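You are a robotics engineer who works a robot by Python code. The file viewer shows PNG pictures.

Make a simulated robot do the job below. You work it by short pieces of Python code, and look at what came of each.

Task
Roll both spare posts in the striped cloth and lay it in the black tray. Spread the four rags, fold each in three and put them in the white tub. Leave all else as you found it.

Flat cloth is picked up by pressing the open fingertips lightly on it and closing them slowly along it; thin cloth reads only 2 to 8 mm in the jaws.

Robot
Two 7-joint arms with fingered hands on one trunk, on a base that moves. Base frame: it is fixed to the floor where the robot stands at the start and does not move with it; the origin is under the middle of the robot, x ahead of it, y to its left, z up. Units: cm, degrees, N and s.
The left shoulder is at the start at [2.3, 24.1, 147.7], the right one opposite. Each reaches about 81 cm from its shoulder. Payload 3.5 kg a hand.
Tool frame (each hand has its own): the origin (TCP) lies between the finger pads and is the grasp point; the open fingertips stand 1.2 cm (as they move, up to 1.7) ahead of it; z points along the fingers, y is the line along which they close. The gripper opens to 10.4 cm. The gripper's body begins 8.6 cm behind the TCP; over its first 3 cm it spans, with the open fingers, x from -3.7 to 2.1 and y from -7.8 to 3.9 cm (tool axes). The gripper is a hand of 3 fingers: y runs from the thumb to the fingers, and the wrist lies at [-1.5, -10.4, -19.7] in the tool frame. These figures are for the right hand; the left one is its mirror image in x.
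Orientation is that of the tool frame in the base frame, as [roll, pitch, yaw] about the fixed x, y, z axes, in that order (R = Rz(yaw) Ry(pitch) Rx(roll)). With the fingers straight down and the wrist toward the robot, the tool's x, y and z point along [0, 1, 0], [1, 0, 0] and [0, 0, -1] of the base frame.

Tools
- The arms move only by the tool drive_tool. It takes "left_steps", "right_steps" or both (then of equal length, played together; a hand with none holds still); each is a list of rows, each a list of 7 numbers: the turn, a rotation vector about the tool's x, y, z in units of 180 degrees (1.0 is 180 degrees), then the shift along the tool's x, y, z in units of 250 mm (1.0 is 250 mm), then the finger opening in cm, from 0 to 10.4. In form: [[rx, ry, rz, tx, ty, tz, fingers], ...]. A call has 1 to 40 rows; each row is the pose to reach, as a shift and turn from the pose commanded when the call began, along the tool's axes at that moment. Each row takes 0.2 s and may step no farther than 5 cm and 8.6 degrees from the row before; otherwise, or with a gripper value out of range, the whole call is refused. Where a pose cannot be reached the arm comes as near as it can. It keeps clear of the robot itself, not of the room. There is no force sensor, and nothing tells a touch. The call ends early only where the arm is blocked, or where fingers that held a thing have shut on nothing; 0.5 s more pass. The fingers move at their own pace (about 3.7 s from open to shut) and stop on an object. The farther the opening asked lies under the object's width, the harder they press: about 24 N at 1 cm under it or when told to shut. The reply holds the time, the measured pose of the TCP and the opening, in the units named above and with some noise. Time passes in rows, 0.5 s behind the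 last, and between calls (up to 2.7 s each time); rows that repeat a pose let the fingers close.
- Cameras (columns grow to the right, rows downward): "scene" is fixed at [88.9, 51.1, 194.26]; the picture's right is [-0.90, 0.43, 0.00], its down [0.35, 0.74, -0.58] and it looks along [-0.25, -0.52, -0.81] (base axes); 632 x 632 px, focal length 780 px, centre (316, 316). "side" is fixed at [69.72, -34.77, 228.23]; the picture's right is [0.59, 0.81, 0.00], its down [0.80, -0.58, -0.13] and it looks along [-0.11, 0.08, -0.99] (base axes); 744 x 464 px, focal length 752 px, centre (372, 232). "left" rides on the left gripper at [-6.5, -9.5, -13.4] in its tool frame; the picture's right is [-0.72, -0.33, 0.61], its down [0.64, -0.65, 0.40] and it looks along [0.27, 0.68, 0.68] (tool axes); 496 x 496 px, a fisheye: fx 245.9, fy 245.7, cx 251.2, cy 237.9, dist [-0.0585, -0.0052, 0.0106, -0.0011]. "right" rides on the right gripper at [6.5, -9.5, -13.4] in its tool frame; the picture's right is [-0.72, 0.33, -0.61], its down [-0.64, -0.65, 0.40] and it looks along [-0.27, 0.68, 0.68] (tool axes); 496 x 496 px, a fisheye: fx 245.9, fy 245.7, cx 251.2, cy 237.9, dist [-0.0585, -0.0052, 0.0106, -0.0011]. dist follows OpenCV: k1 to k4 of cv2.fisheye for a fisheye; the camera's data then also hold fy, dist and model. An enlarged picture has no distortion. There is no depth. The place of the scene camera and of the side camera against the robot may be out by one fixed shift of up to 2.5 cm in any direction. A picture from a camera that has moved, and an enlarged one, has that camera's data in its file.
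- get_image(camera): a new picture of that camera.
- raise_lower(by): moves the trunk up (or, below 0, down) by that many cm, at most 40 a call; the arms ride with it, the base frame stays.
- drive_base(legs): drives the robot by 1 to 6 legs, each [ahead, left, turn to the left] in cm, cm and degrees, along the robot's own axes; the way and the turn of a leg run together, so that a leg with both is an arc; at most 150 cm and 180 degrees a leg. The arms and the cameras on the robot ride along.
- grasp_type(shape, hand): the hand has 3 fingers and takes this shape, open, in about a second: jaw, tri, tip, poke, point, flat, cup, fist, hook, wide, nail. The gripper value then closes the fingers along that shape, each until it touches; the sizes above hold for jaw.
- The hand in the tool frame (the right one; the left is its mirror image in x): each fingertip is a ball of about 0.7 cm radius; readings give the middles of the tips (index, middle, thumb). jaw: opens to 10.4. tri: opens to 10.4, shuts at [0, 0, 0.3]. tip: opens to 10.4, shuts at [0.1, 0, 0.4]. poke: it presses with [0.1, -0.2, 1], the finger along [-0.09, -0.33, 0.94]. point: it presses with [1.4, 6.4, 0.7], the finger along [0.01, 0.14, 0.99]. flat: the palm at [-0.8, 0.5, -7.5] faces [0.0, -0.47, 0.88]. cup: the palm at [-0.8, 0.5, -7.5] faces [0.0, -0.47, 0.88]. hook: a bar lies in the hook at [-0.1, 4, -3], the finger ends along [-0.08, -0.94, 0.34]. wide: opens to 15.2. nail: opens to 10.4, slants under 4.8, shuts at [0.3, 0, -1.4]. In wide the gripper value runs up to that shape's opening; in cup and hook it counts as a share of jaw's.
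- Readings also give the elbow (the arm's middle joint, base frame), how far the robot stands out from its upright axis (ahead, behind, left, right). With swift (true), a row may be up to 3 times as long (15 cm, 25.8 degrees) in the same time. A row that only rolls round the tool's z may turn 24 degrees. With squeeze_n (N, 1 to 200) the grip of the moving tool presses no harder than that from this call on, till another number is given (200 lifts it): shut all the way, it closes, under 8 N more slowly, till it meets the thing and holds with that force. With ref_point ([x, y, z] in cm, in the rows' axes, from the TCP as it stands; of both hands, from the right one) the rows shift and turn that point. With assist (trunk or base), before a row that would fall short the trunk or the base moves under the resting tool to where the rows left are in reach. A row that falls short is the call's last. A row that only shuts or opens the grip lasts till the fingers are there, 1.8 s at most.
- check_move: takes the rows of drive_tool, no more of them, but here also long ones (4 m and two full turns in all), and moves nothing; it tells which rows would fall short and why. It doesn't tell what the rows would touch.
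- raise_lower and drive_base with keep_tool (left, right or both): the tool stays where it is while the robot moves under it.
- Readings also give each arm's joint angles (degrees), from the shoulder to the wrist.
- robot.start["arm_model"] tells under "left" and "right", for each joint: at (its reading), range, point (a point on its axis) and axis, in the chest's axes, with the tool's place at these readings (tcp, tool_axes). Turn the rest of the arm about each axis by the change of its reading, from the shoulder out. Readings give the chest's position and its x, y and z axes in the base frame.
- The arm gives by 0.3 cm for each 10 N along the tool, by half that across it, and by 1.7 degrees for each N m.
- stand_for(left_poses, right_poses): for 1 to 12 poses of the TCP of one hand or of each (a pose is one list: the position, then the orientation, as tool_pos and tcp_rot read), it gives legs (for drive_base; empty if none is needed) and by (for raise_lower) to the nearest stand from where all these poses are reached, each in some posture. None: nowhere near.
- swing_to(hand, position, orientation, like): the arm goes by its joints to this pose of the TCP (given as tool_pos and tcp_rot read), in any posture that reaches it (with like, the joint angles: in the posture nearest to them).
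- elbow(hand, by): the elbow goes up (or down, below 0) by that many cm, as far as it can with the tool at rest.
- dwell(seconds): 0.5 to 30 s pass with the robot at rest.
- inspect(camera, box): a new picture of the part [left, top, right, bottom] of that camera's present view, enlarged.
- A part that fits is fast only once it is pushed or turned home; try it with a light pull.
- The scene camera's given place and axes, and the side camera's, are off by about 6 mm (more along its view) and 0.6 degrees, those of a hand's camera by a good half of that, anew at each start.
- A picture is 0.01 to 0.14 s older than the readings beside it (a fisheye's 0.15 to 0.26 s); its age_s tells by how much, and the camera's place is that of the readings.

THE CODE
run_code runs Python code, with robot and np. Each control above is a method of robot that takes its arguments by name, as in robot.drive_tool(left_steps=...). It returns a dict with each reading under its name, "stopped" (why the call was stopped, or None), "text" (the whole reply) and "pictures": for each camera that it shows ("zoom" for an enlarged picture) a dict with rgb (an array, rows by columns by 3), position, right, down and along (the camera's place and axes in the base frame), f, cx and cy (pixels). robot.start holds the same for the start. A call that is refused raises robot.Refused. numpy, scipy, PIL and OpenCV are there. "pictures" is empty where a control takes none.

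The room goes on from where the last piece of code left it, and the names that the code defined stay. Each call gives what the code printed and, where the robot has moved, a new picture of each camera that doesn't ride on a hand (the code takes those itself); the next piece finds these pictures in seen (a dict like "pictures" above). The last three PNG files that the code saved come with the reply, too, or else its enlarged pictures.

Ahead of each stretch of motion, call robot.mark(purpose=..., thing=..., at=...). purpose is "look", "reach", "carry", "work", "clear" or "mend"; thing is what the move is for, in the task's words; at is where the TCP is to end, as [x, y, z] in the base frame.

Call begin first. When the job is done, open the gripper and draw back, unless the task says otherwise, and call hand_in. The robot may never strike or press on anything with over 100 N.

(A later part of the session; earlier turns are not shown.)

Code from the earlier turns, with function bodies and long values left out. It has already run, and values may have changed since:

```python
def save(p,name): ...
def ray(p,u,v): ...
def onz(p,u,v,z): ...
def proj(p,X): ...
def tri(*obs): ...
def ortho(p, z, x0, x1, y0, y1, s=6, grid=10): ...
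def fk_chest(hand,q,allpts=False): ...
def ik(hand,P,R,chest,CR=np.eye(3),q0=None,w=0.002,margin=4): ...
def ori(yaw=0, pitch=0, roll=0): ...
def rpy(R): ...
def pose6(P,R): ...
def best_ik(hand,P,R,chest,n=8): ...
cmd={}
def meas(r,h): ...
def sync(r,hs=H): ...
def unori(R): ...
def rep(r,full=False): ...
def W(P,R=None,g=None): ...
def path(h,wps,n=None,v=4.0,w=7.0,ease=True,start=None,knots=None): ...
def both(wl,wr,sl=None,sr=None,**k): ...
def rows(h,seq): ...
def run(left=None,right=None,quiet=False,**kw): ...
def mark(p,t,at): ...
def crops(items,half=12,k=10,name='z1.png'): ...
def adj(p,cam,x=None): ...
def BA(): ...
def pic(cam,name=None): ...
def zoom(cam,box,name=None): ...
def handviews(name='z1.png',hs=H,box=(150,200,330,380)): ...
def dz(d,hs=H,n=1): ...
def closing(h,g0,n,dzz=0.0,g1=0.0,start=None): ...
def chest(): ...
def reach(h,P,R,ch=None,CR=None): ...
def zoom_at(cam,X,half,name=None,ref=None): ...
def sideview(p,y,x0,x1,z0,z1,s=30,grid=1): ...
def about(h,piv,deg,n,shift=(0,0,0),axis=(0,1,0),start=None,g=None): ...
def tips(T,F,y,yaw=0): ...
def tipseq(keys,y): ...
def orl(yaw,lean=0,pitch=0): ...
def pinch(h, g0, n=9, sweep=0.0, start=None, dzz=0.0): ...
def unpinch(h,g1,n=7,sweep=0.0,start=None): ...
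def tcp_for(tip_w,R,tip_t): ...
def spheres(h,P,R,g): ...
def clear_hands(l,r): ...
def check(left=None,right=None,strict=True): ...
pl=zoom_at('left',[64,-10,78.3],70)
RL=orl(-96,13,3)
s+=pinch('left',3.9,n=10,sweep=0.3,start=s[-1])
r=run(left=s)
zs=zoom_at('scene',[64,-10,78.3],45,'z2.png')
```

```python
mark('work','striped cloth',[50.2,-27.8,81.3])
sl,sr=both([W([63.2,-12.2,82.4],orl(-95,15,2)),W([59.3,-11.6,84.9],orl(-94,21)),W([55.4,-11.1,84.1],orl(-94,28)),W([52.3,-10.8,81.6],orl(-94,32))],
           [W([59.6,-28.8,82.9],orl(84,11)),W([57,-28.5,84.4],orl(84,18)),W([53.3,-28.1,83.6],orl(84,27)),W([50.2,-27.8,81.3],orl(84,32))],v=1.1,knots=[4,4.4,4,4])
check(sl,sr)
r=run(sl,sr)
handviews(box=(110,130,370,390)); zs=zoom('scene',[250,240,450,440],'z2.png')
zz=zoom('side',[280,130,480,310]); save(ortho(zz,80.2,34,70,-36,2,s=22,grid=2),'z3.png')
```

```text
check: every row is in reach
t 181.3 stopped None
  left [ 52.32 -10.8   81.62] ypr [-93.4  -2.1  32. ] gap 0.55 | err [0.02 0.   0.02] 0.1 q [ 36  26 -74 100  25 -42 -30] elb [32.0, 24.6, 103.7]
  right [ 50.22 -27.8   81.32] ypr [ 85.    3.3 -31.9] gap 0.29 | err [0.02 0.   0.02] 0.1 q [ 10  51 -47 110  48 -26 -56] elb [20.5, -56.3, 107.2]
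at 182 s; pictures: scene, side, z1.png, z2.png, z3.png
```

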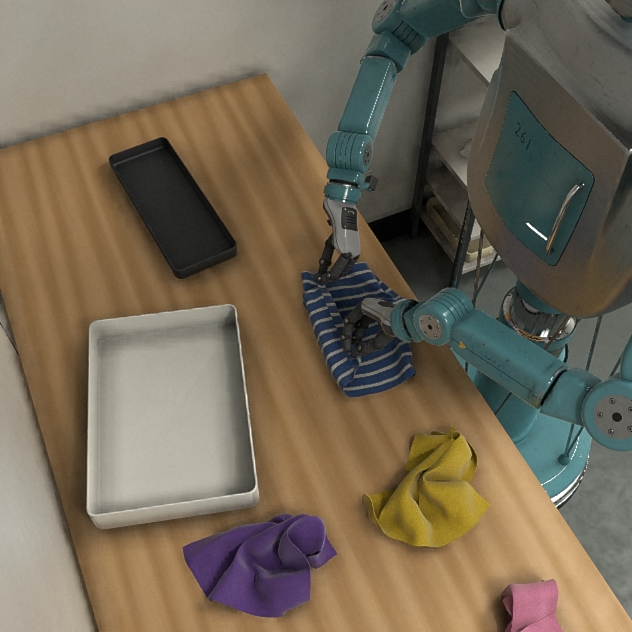

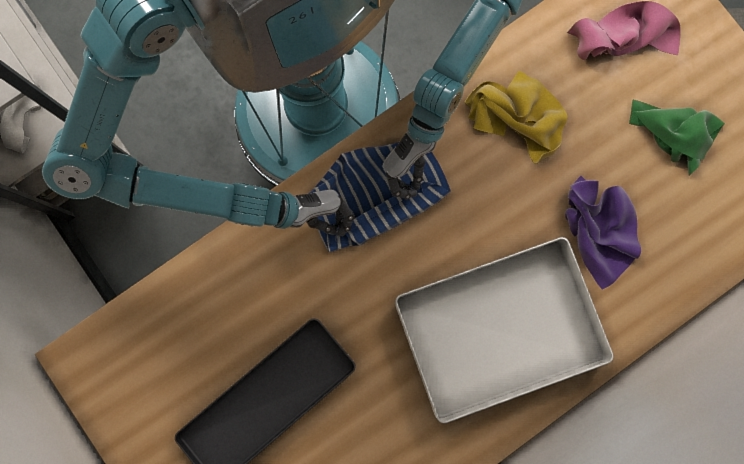

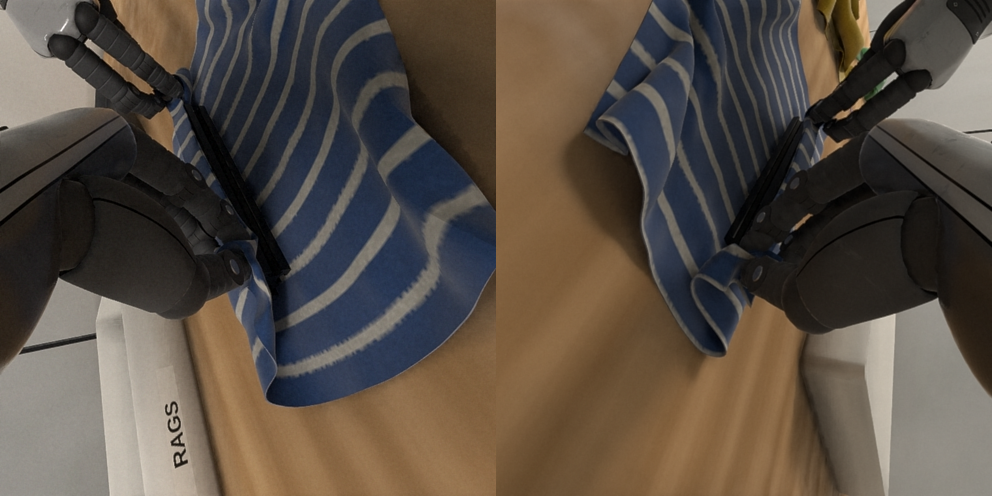

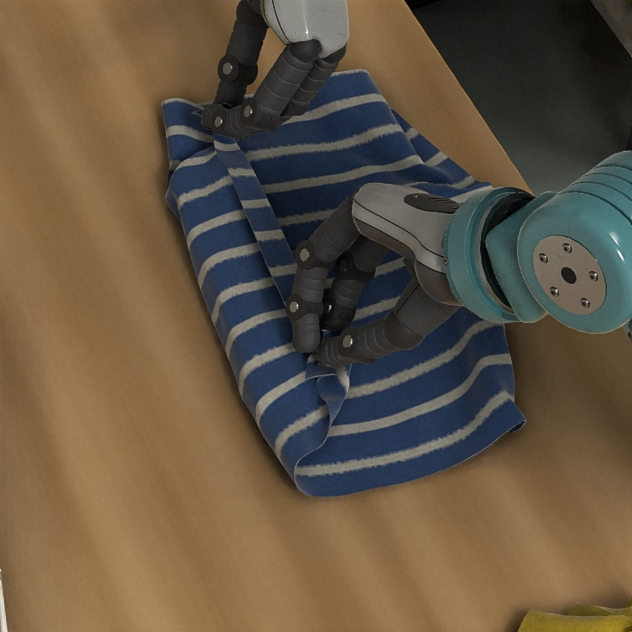

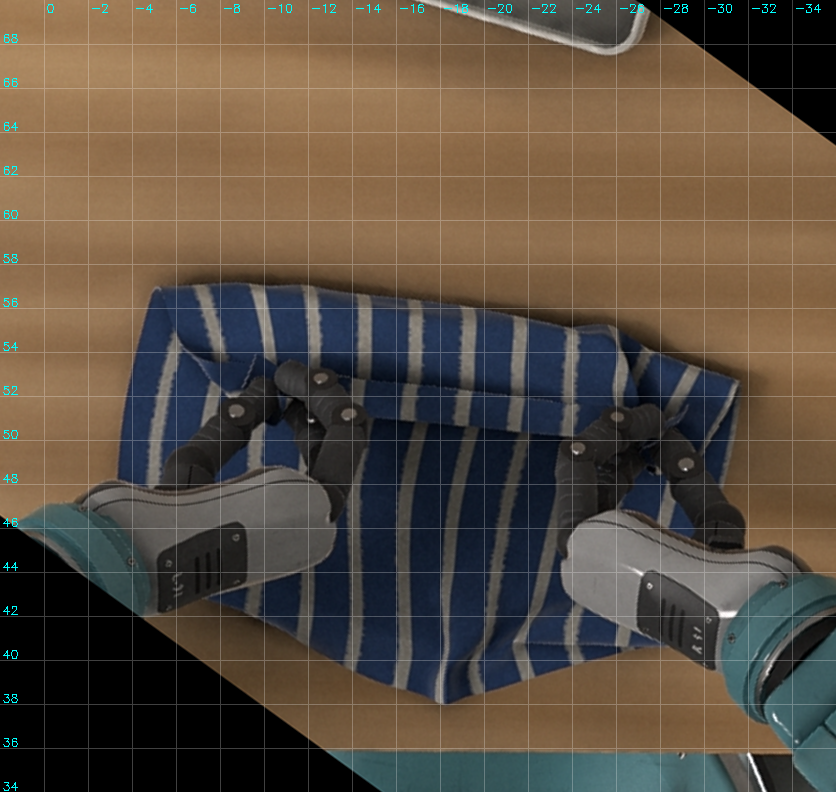

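```python
mark('clear','striped cloth',[45,-28,86])
def rel(h,d,g1,n):
    P,R,_=cmd[h]; return [(P+np.array(d)*(i+1)/n,R,g1*(i+1)/n) for i in range(n)]
sl=rel('left',[-0.9,0.6,-0.4],3.0,7); sr=rel('right',[-0.9,-0.5,-0.4],3.0,7)
a_,b_=both([W([49.3,-9.5,81.8],orl(-92,28)),W([47,-6,85.5],orl(-70,10),3.6)],[W([47.3,-28,81.7],orl(82,28)),W([44.5,-27,85.5],orl(60,10),3.6)],sl=sl[-1],sr=sr[-1],v=1.8)
sl+=a_; sr+=b_
check(sl,sr)
r=run(sl,sr)
handviews(box=(110,130,370,390)); zs=zoom('scene',[250,240,450,440],'z2.png')
zz=zoom('side',[280,130,480,310]); save(ortho(zz,80.2,34,70,-36,2,s=22,grid=2),'z3.png')
```

```text
check: every row is in reach
t 184.6 stopped None
  left [46.99 -5.93 85.5 ] ypr [-70.3   3.2   9.5] gap 3.58 | err [-0.01  0.07 -0.  ] 0.3 q [ 27  34 -61 117  32 -55  -7] elb [28.1, 28.9, 103.8]
  right [ 44.5  -27.03  85.53] ypr [60.4  4.7 -8.7] gap 3.3 | err [ 0.   -0.03  0.03] 0.2 q [ -2  48 -30 127  39 -49 -19] elb [16.6, -55.5, 106.1]
at 185 s; pictures: scene, side, z1.png, z2.png, z3.png
```

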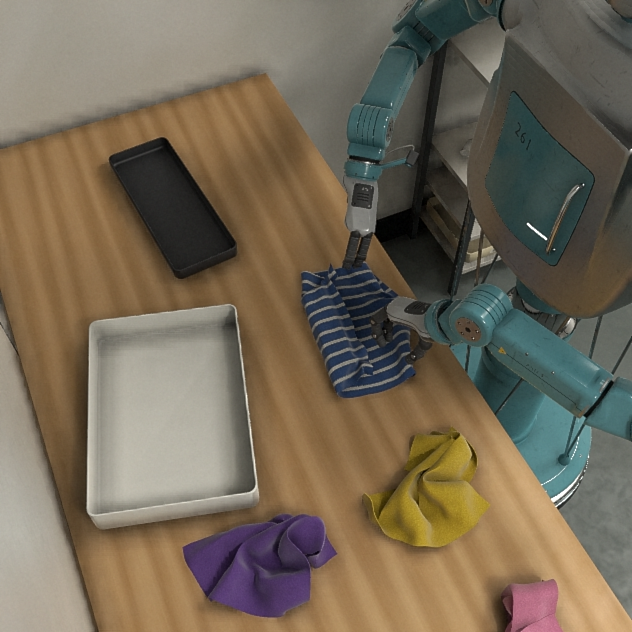

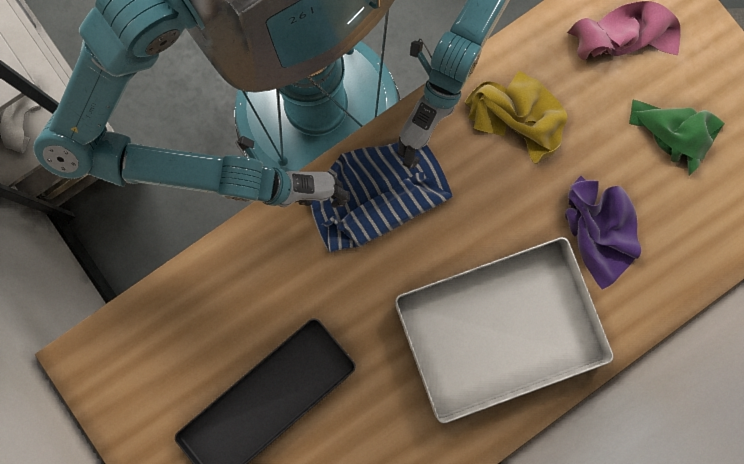

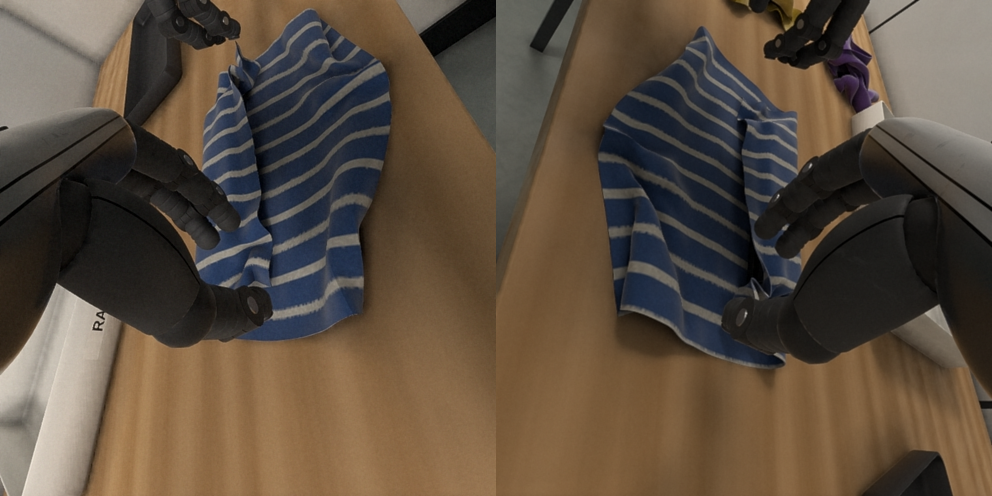

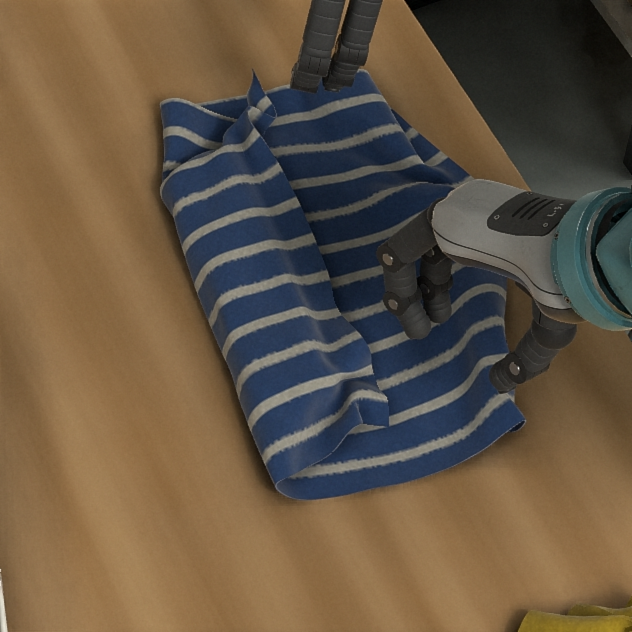

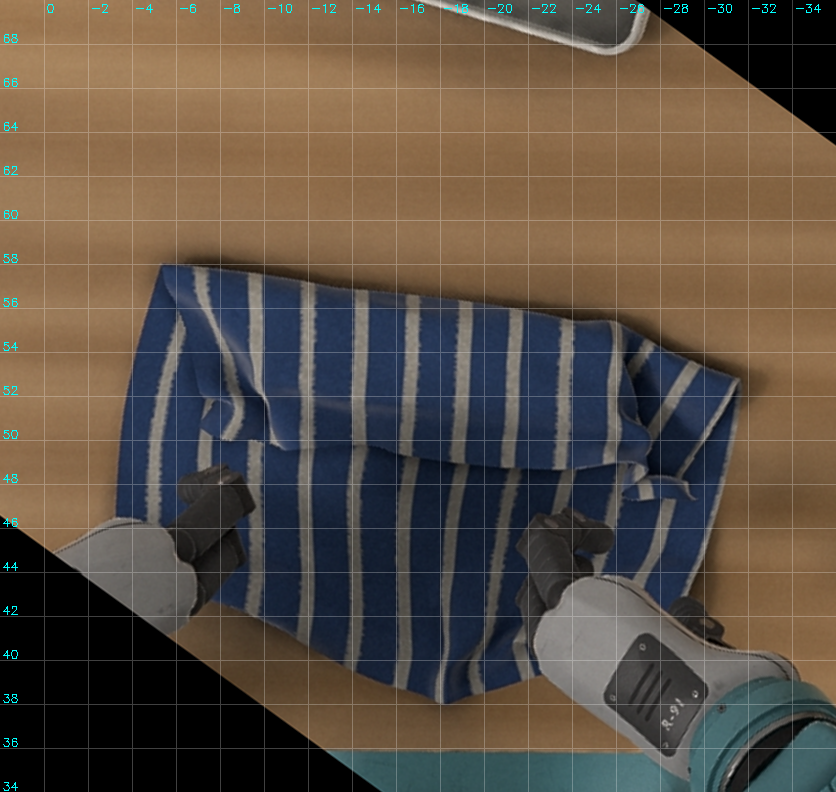

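```python
a1=zoom_at('left',[42.5,-7,78.5],60); a2=zoom_at('right',[42.5,-7,78.5],40); a3=zoom_at('right',[40,-25,78.5],60); a4=zoom_at('left',[40,-24,78.5],40)
save(np.vstack([np.hstack([a1['rgb'],a2['rgb']]),np.hstack([a3['rgb'],a4['rgb']])]),'z1.png')
pl=pic('left'); pr=pic('right')
save(np.vstack([ortho(pl,78.3,36,54,-34,0,s=26,grid=2),ortho(pr,78.3,36,54,-34,0,s=26,grid=2)]),'z2.png')
```

```text
at 185 s; pictures: z1.png, z2.png
```

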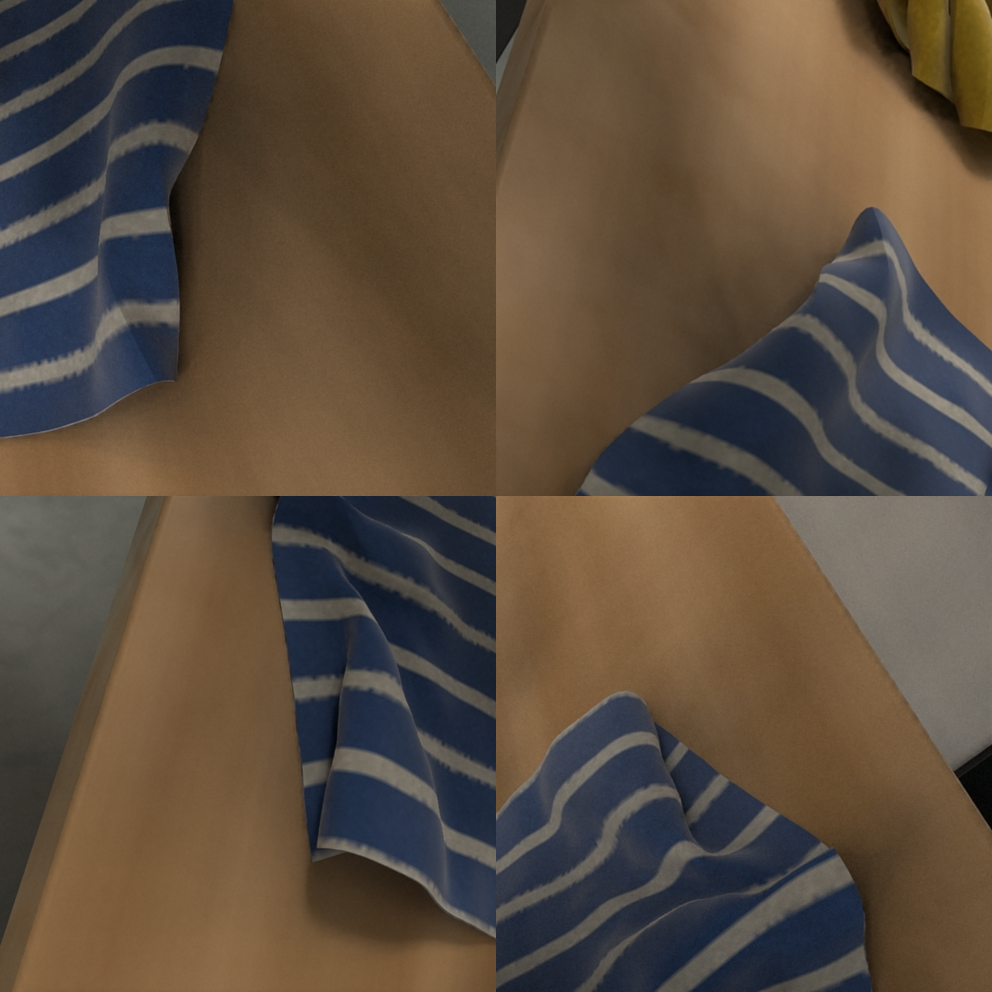

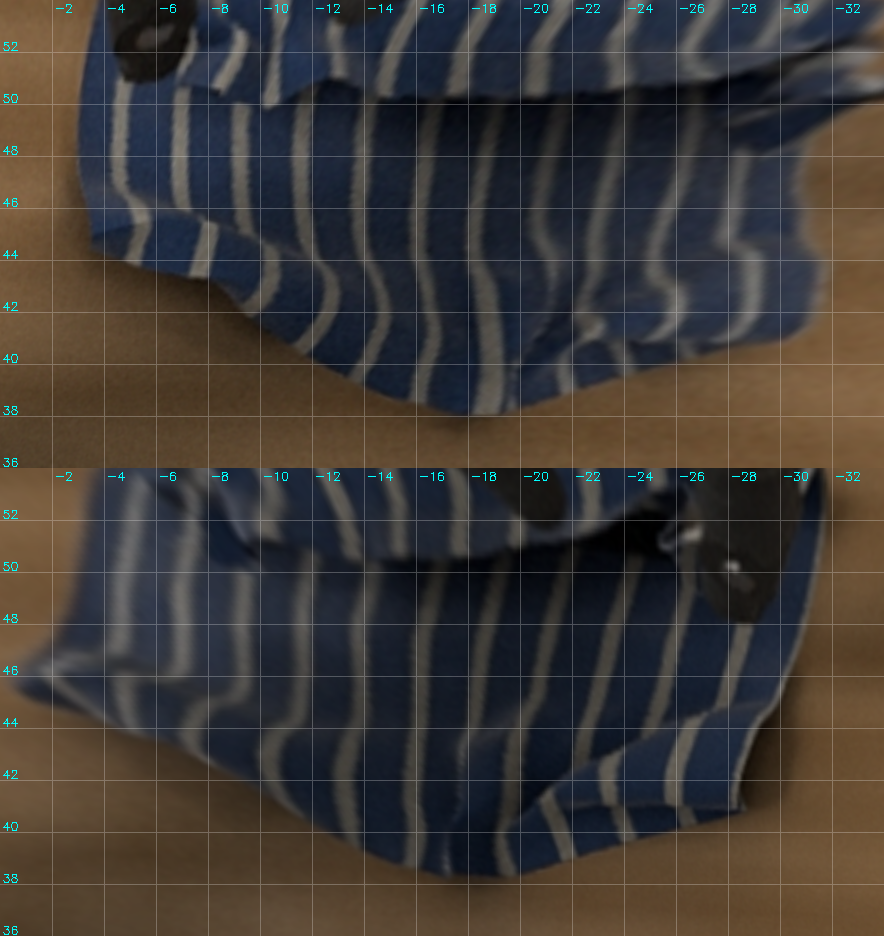

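```python
RL,RR=orl(-108,10),orl(95,10)
def P3(x,y,z): return np.array([x,y,z],float)
sl,sr=both([W([48.8,-12.3,83.3],RL,3.5),W([50.2,-12.5,81.2]),W([50.95,-12.5,79.65])],[W([47.6,-23.7,83.3],RR,3.5),W([48.9,-23.6,81.2]),W([49.6,-23.6,79.65])],v=1.0,w=6)
sl+=path('left',[W([51.2,-12.5,79.55])],n=1,start=sl[-1]); sr+=path('right',[W([49.85,-23.6,79.55])],n=1,start=sr[-1])
a_,b_=both([W([49,-12.3,80.3]),W([45,-11.6,82.8],orl(-114,2),3.7),W([42.0,-11.1,82.2])],[W([47.8,-23.5,80.3]),W([43.5,-23,83.2],orl(98,2),3.7),W([40.1,-22.8,82.4])],sl=sl[-1],sr=sr[-1],v=1.6)
print(min(clear_hands(a,b)[0] for a,b in zip(sl+a_,sr+b_)))
check(sl+a_,sr+b_)
mark('work','striped cloth',[49.85,-23.6,79.55]); r=run(sl,sr)
mark('reach','striped cloth',[40.1,-22.8,82.4]); r=run(a_,b_)
handviews(box=(110,130,370,390)); zs=zoom('scene',[270,240,450,420],'z2.png')
zz=zoom('side',[280,130,480,310]); save(ortho(zz,79.2,34,62,-36,2,s=22,grid=2),'z3.png')
```

```text
0.6
check: every row is in reach
t 187.7 stopped None
  left [ 51.19 -12.29  79.52] ypr [-108.1   -3.     9.5] gap 3.51 | err [-0.01  0.21 -0.03] 0.4 q [ 46  16 -74  79  69 -54 -61] elb [37.1, 19.7, 106.1]
  right [ 49.86 -23.89  79.53] ypr [95.  -0.7 -9.8] gap 3.4 | err [ 0.01 -0.29 -0.02] 0.2 q [ 25  38 -49  96  69 -56 -67] elb [27.1, -51.0, 104.8]
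t 189.7 stopped None
  left [ 41.98 -11.03  82.13] ypr [-114.4   -1.     1.9] gap 3.75 | err [-0.02  0.07 -0.07] 0.4 q [ 44  23 -77  97  70 -61 -53] elb [35.5, 23.1, 105.8]
  right [ 40.2  -22.93  82.4 ] ypr [98.2 -0.1 -2.4] gap 3.57 | err [ 0.1  -0.13  0.  ] 0.5 q [ 19  45 -50 114  67 -61 -55] elb [24.0, -53.9, 105.9]
at 190 s; pictures: scene, side, z1.png, z2.png, z3.png
```

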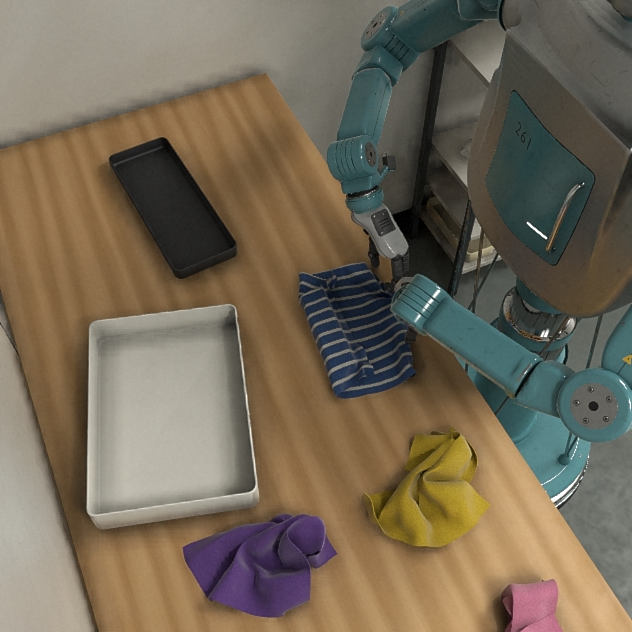

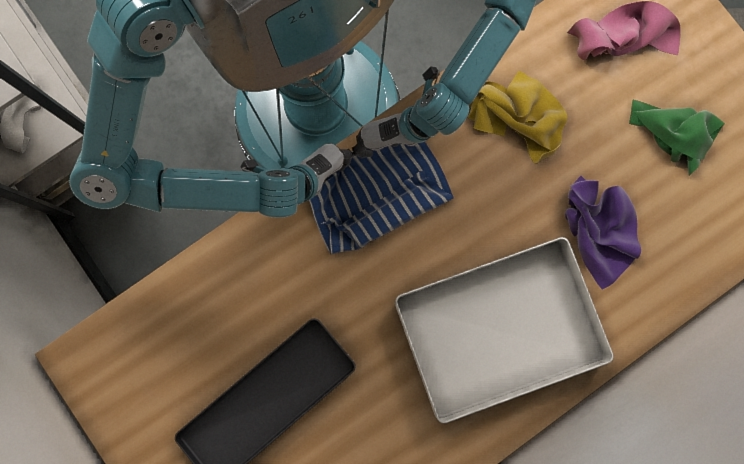

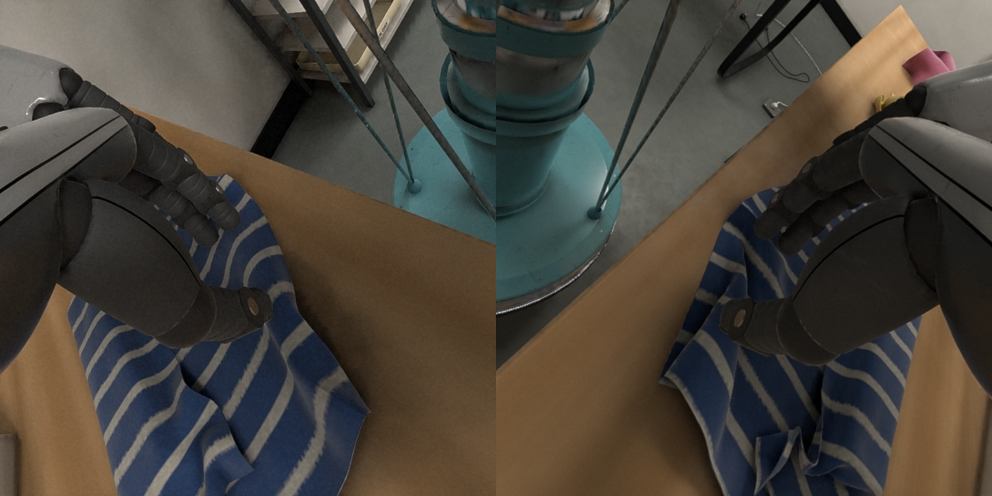

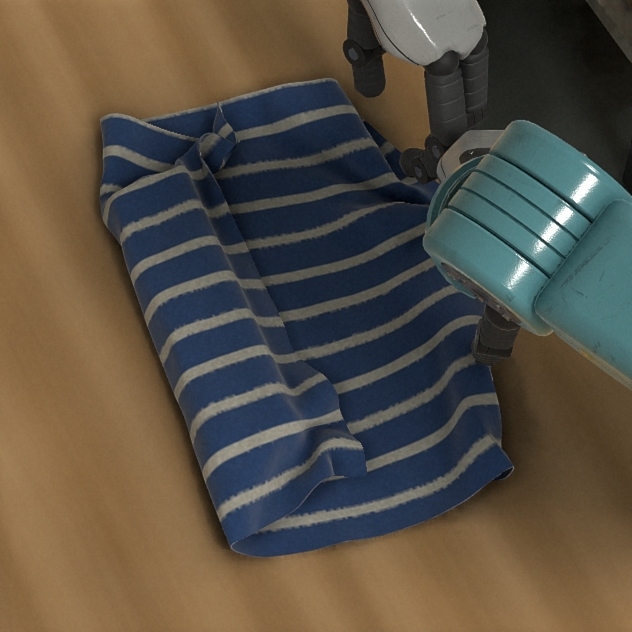

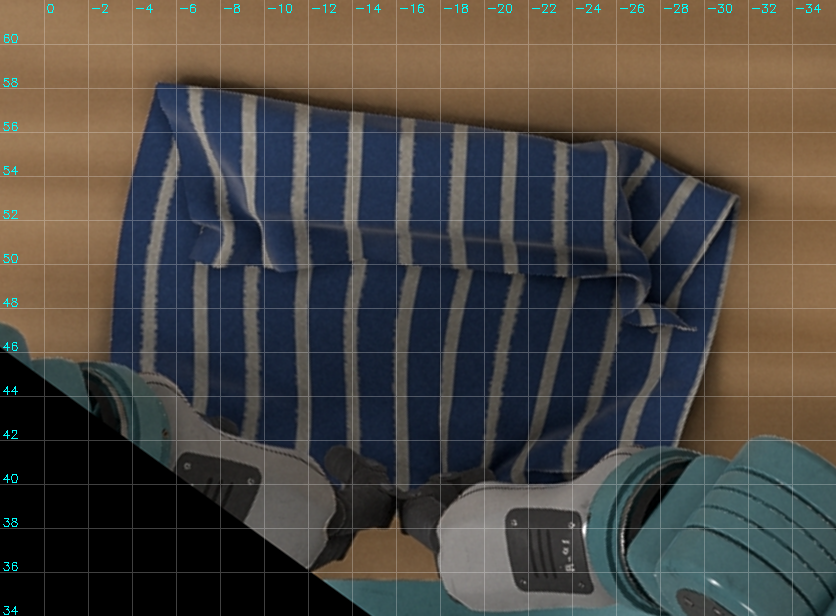

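```python
sl,sr=both([W([42.5,-10.3,80.6],orl(-114,1,2)),W([42.5,-10.3,79.1])],[W([40.25,-23.5,80.6],orl(98,1,2)),W([40.25,-23.5,79.1])],n=5)
a_,b_=both([W([40.6,-9.6,79.05],orl(-100,0,2))],[W([38.9,-24.3,79.05],orl(87,0,2))],sl=sl[-1],sr=sr[-1],n=5)
sl+=a_; sr+=b_
print([clear_hands(a,b)[0] for a,b in zip(sl,sr)])
check(sl,sr)
mark('reach','striped cloth',[38.9,-24.3,79.05]); r=run(sl,sr)
handviews(box=(110,150,370,410)); zs=zoom('scene',[290,230,460,400],'z2.png')
```

```text
[np.float64(1.9), np.float64(2.7), np.float64(2.9), np.float64(2.9), np.float64(2.9), np.float64(3.2), np.float64(3.5), np.float64(3.9), np.float64(4.3), np.float64(4.6)]
check: every row is in reach
t 192.2 stopped None
  left [40.79 -9.73 79.31] ypr [-100.3    1.9    0.4] gap 3.75 | err [ 0.19 -0.13  0.26] 0.5 q [ 37  28 -75  99  64 -51 -43] elb [32.2, 25.6, 104.3]
  right [ 39.06 -24.18  79.34] ypr [87.3  2.1 -0.3] gap 3.56 | err [0.16 0.12 0.29] 0.4 q [ 11  47 -48 112  65 -51 -51] elb [21.0, -54.7, 105.8]
at 192 s; pictures: scene, side, z1.png, z2.png
```

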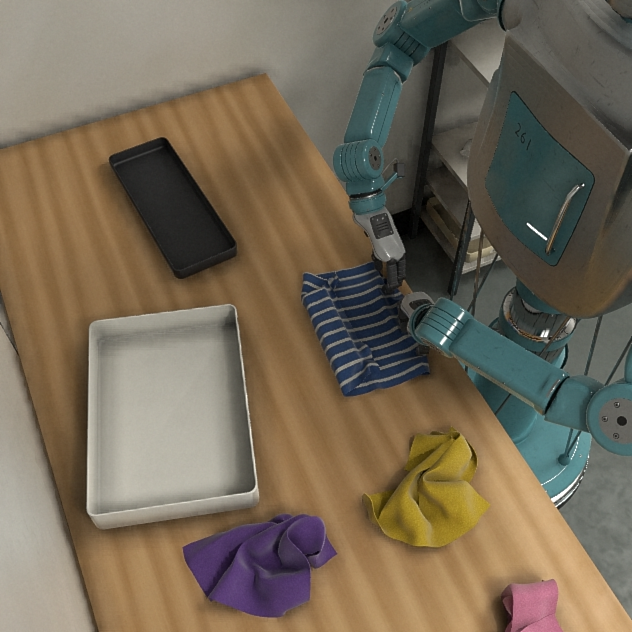

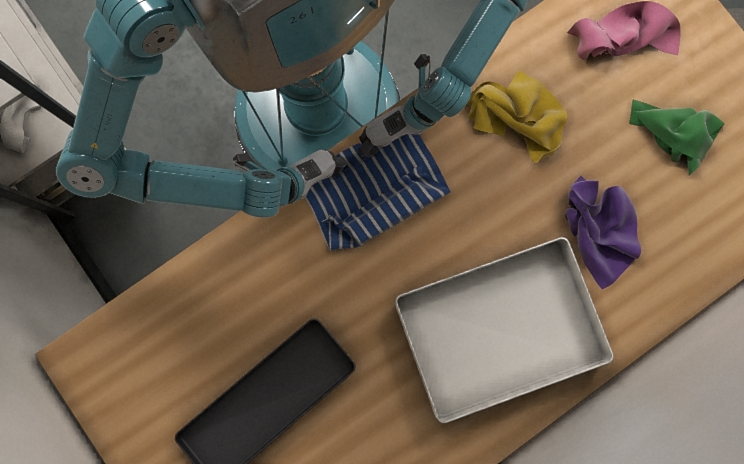

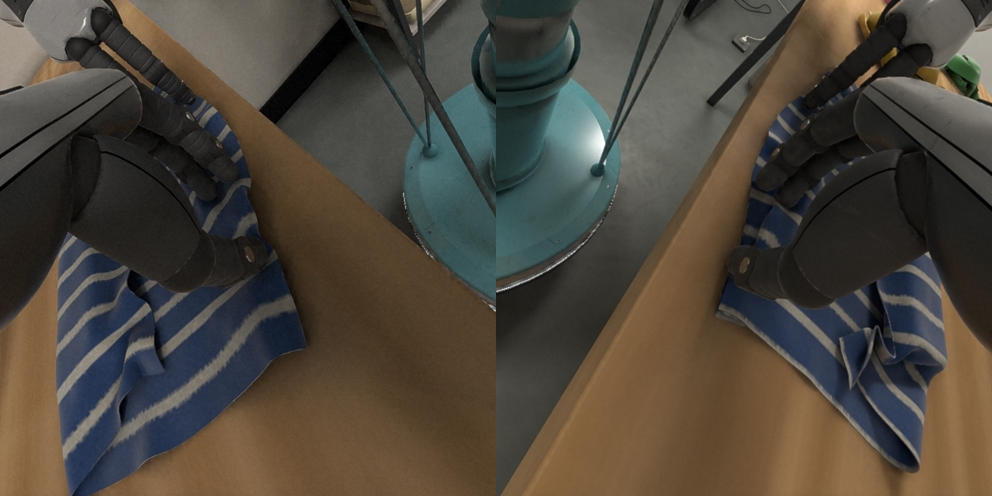

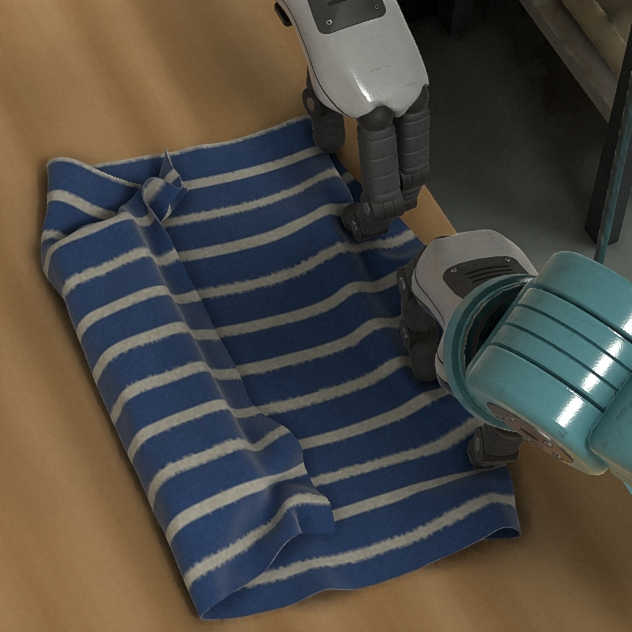

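```python
sl=pinch('left',3.7,n=10,sweep=0.3); sr=pinch('right',3.7,n=10,sweep=0.3)
print(clear_hands(sl[-1],sr[-1]))
r=run(sl,sr,squeeze_n=20); print(r['left_fingertips'],r['right_fingertips'])
mark('work','striped cloth',[50,-24.3,89.6])
sl,sr=both([W([41.6,-10.1,82.8]),W([45.5,-10.3,87.6],orl(-98,-3)),W([51.3,-10.8,89.8],orl(-96,-8))],[W([40,-23.9,82.8]),W([43.9,-24.1,87.5],orl(86,-3)),W([49.6,-24.6,89.6],orl(84,-8))],v=1.3)
check(sl,sr); r=run(sl,sr)
handviews(box=(110,150,370,410)); zs=zoom('scene',[270,200,470,400],'z2.png')
```

```text
(np.float64(5.0), array([ 41., -14.,  82.]), array([ 40., -20.,  82.]))
t 196.4 stopped None
  left [ 40.51 -10.17  79.14] ypr [-100.3    2.1    0.1] gap 0.78 | err [ 0.01 -0.02  0.09] 0.3 q [ 37  27 -76  99  63 -51 -42] elb [32.2, 25.3, 104.1]
  right [ 38.97 -23.77  79.09] ypr [87.3  2.2  0. ] gap 0.62 | err [ 0.04 -0.02  0.04] 0.4 q [ 11  46 -48 112  65 -51 -51] elb [21.1, -54.4, 105.5]
[[-0.56, 0.98, 0.31], [1.1, 0.7, 0.26], [-0.05, -0.41, 0.05]] [[0.59, 0.62, 0.18], [-1.09, 0.87, 0.19], [0.02, -0.12, -0.21]]
check: every row is in reach
t 199.5 stopped None
  left [ 51.32 -10.77  89.83] ypr [-95.9   0.7  -7.7] gap 0.55 | err [0.02 0.03 0.03] 0.3 q [ 53  20 -66  86  81 -69 -41] elb [39.5, 21.6, 109.1]
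  right [ 49.7  -24.58  89.62] ypr [84.2 -0.9  7.8] gap 0.28 | err [0.1  0.02 0.02] 0.2 q [ 35  40 -44 103  79 -75 -42] elb [30.6, -52.0, 107.5]
at 200 s; pictures: scene, side, z1.png, z2.png
```

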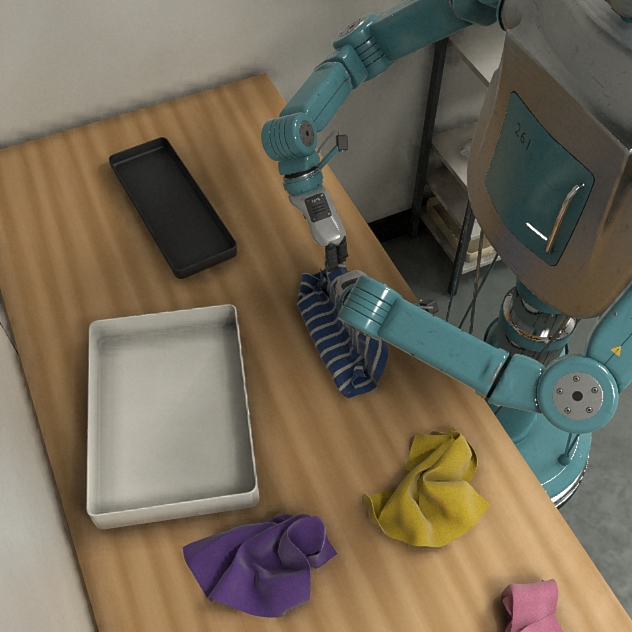

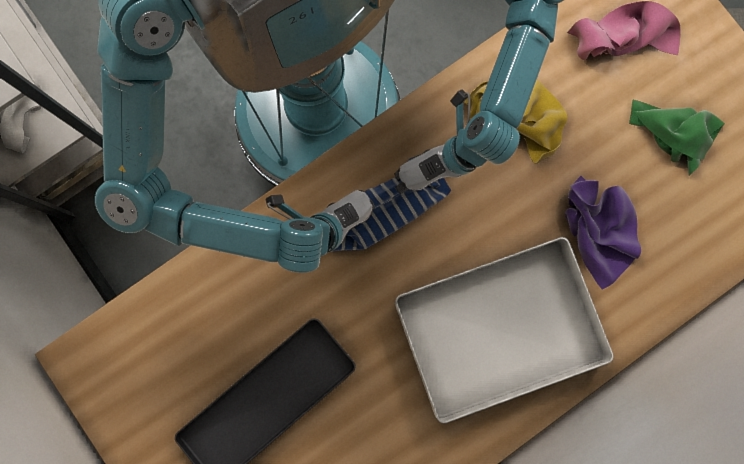

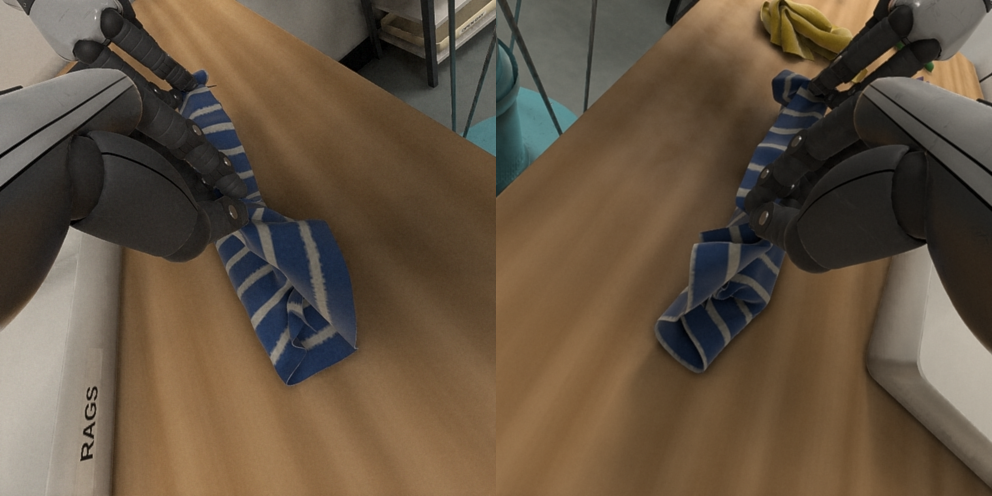

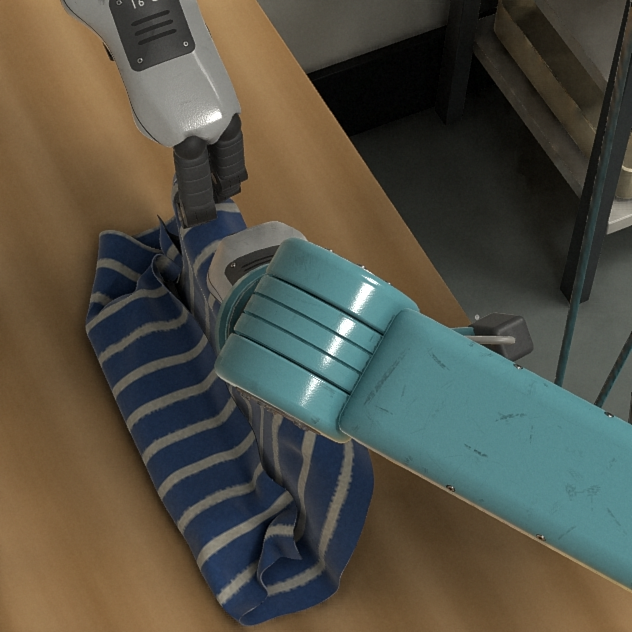

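```python
mark('work','striped cloth',[59.4,-25.8,79.9])
sl,sr=both([W([57,-11.4,87.6],orl(-88,-10)),W([60.4,-11.8,83.4],orl(-78,-8)),W([61.2,-11.9,80.0],orl(-72,-6))],[W([55.2,-25.3,87.5],orl(80,-12)),W([58.6,-25.7,83.3],orl(76,-12)),W([59.4,-25.8,79.9],orl(74,-10))],v=1.2,knots=[5,4.5,3.5])
check(sl,sr); r=run(sl,sr)
handviews(box=(110,150,370,410)); zs=zoom('scene',[230,240,420,430],'z2.png')
zz=zoom('side',[290,140,490,310]); save(ortho(zz,80,44,68,-36,2,s=22,grid=2),'z3.png')
```

```text
check: every row is in reach
t 202.9 stopped None
  left [ 61.18 -11.88  79.99] ypr [-72.   -1.7  -5.7] gap 0.55 | err [-0.02  0.02 -0.01] 0.2 q [ 52   6 -64  51  74 -52 -42] elb [39.8, 14.3, 108.0]
  right [ 59.38 -25.78  79.84] ypr [74.2 -3.   9.5] gap 0.24 | err [-0.02  0.02 -0.06] 0.2 q [ 42  24 -45  61  77 -68 -58] elb [35.6, -44.6, 106.4]
at 203 s; pictures: scene, side, z1.png, z2.png, z3.png
```

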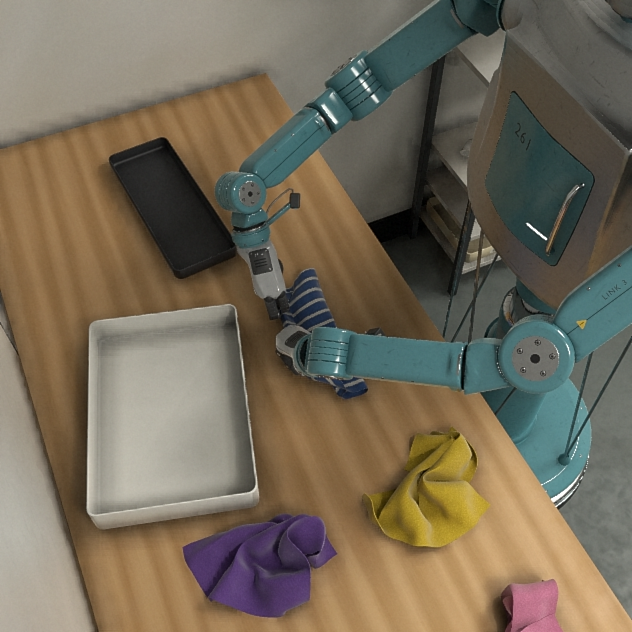

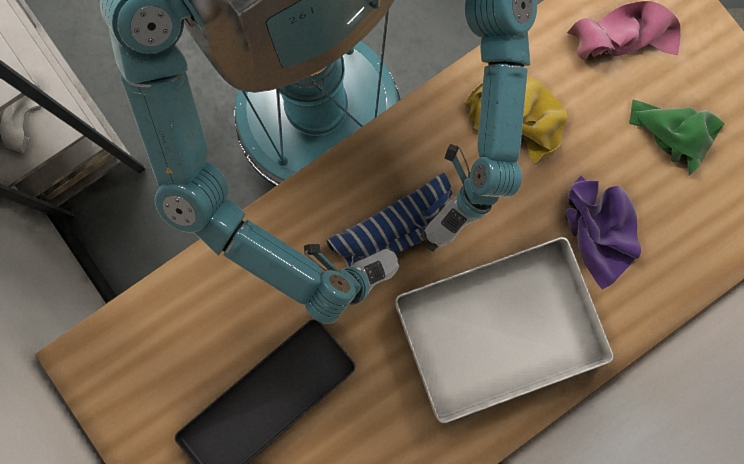

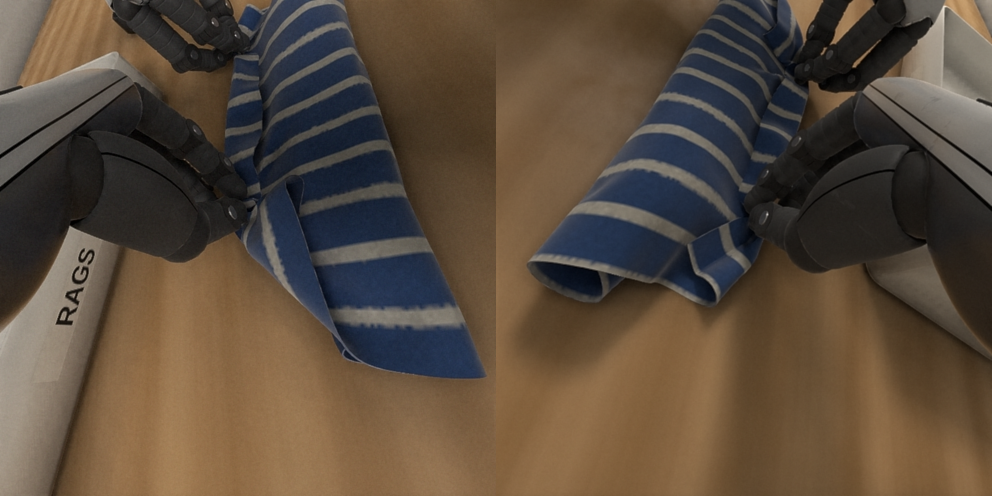

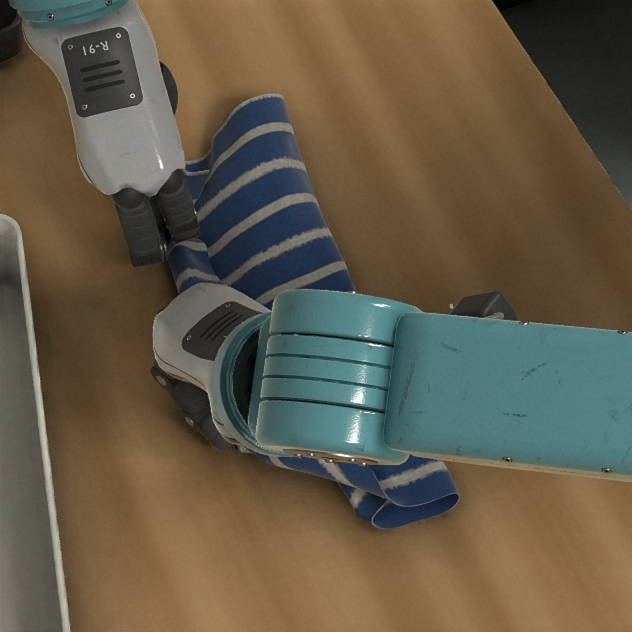

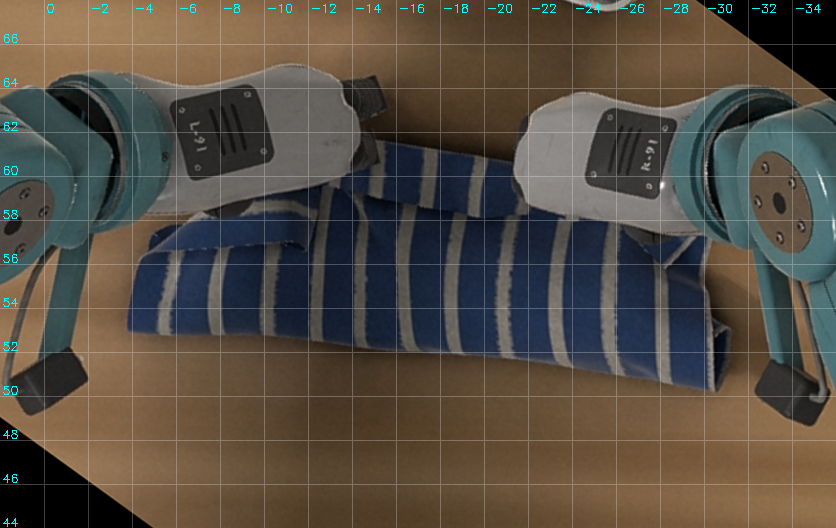

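```python
mark('clear','striped cloth',[55,-18.5,86])
sl=rel('left',[1.2,0.6,-0.2],2.8,7); sr=rel('right',[1.4,-0.6,-0.1],2.8,7)
a_,b_=both([W([63.8,-11,80.2],orl(-72,-2)),W([63.5,-8,85],orl(-68,0),3.2),W([57,3,89],ori(-60,0),3.4)],[W([62.6,-26.4,80.1],orl(74,-6)),W([62,-26,85],orl(66,0),4.0),W([56,-20.5,87],ori(10,0),6.6)],sl=sl[-1],sr=sr[-1],v=1.8,w=7)
sl+=a_; sr+=b_
print(min(clear_hands(a,b)[0] for a,b in zip(sl,sr)))
check(sl,sr); r=run(sl,sr)
pl=zoom_at('left',[57,-16,79],65); pr=zoom_at('right',[57,-16,79],110); save(np.hstack([pl['rgb'],pr['rgb']]),'z1.png')
zs=zoom('scene',[230,240,420,430],'z2.png')
zz=zoom('side',[290,140,490,310]); save(ortho(zz,80,44,68,-36,2,s=22,grid=2),'z3.png')
```

```text
5.1
check: every row is in reach
t 207.2 stopped None
  left [57.01  2.98 88.93] ypr [-60.3  -0.   -0.2] gap 3.28 | err [ 0.01 -0.02 -0.07] 0.4 q [ 47  43 -62 102  64 -52 -13] elb [33.6, 32.7, 110.9]
  right [ 56.03 -20.59  87.  ] ypr [ 9.7 -0.   0.3] gap 6.5 | err [ 0.03 -0.09  0.  ] 0.4 q [ 20  20 -40 111   5 -78  36] elb [26.3, -42.8, 100.2]
at 207 s; pictures: scene, side, z1.png, z2.png, z3.png
```

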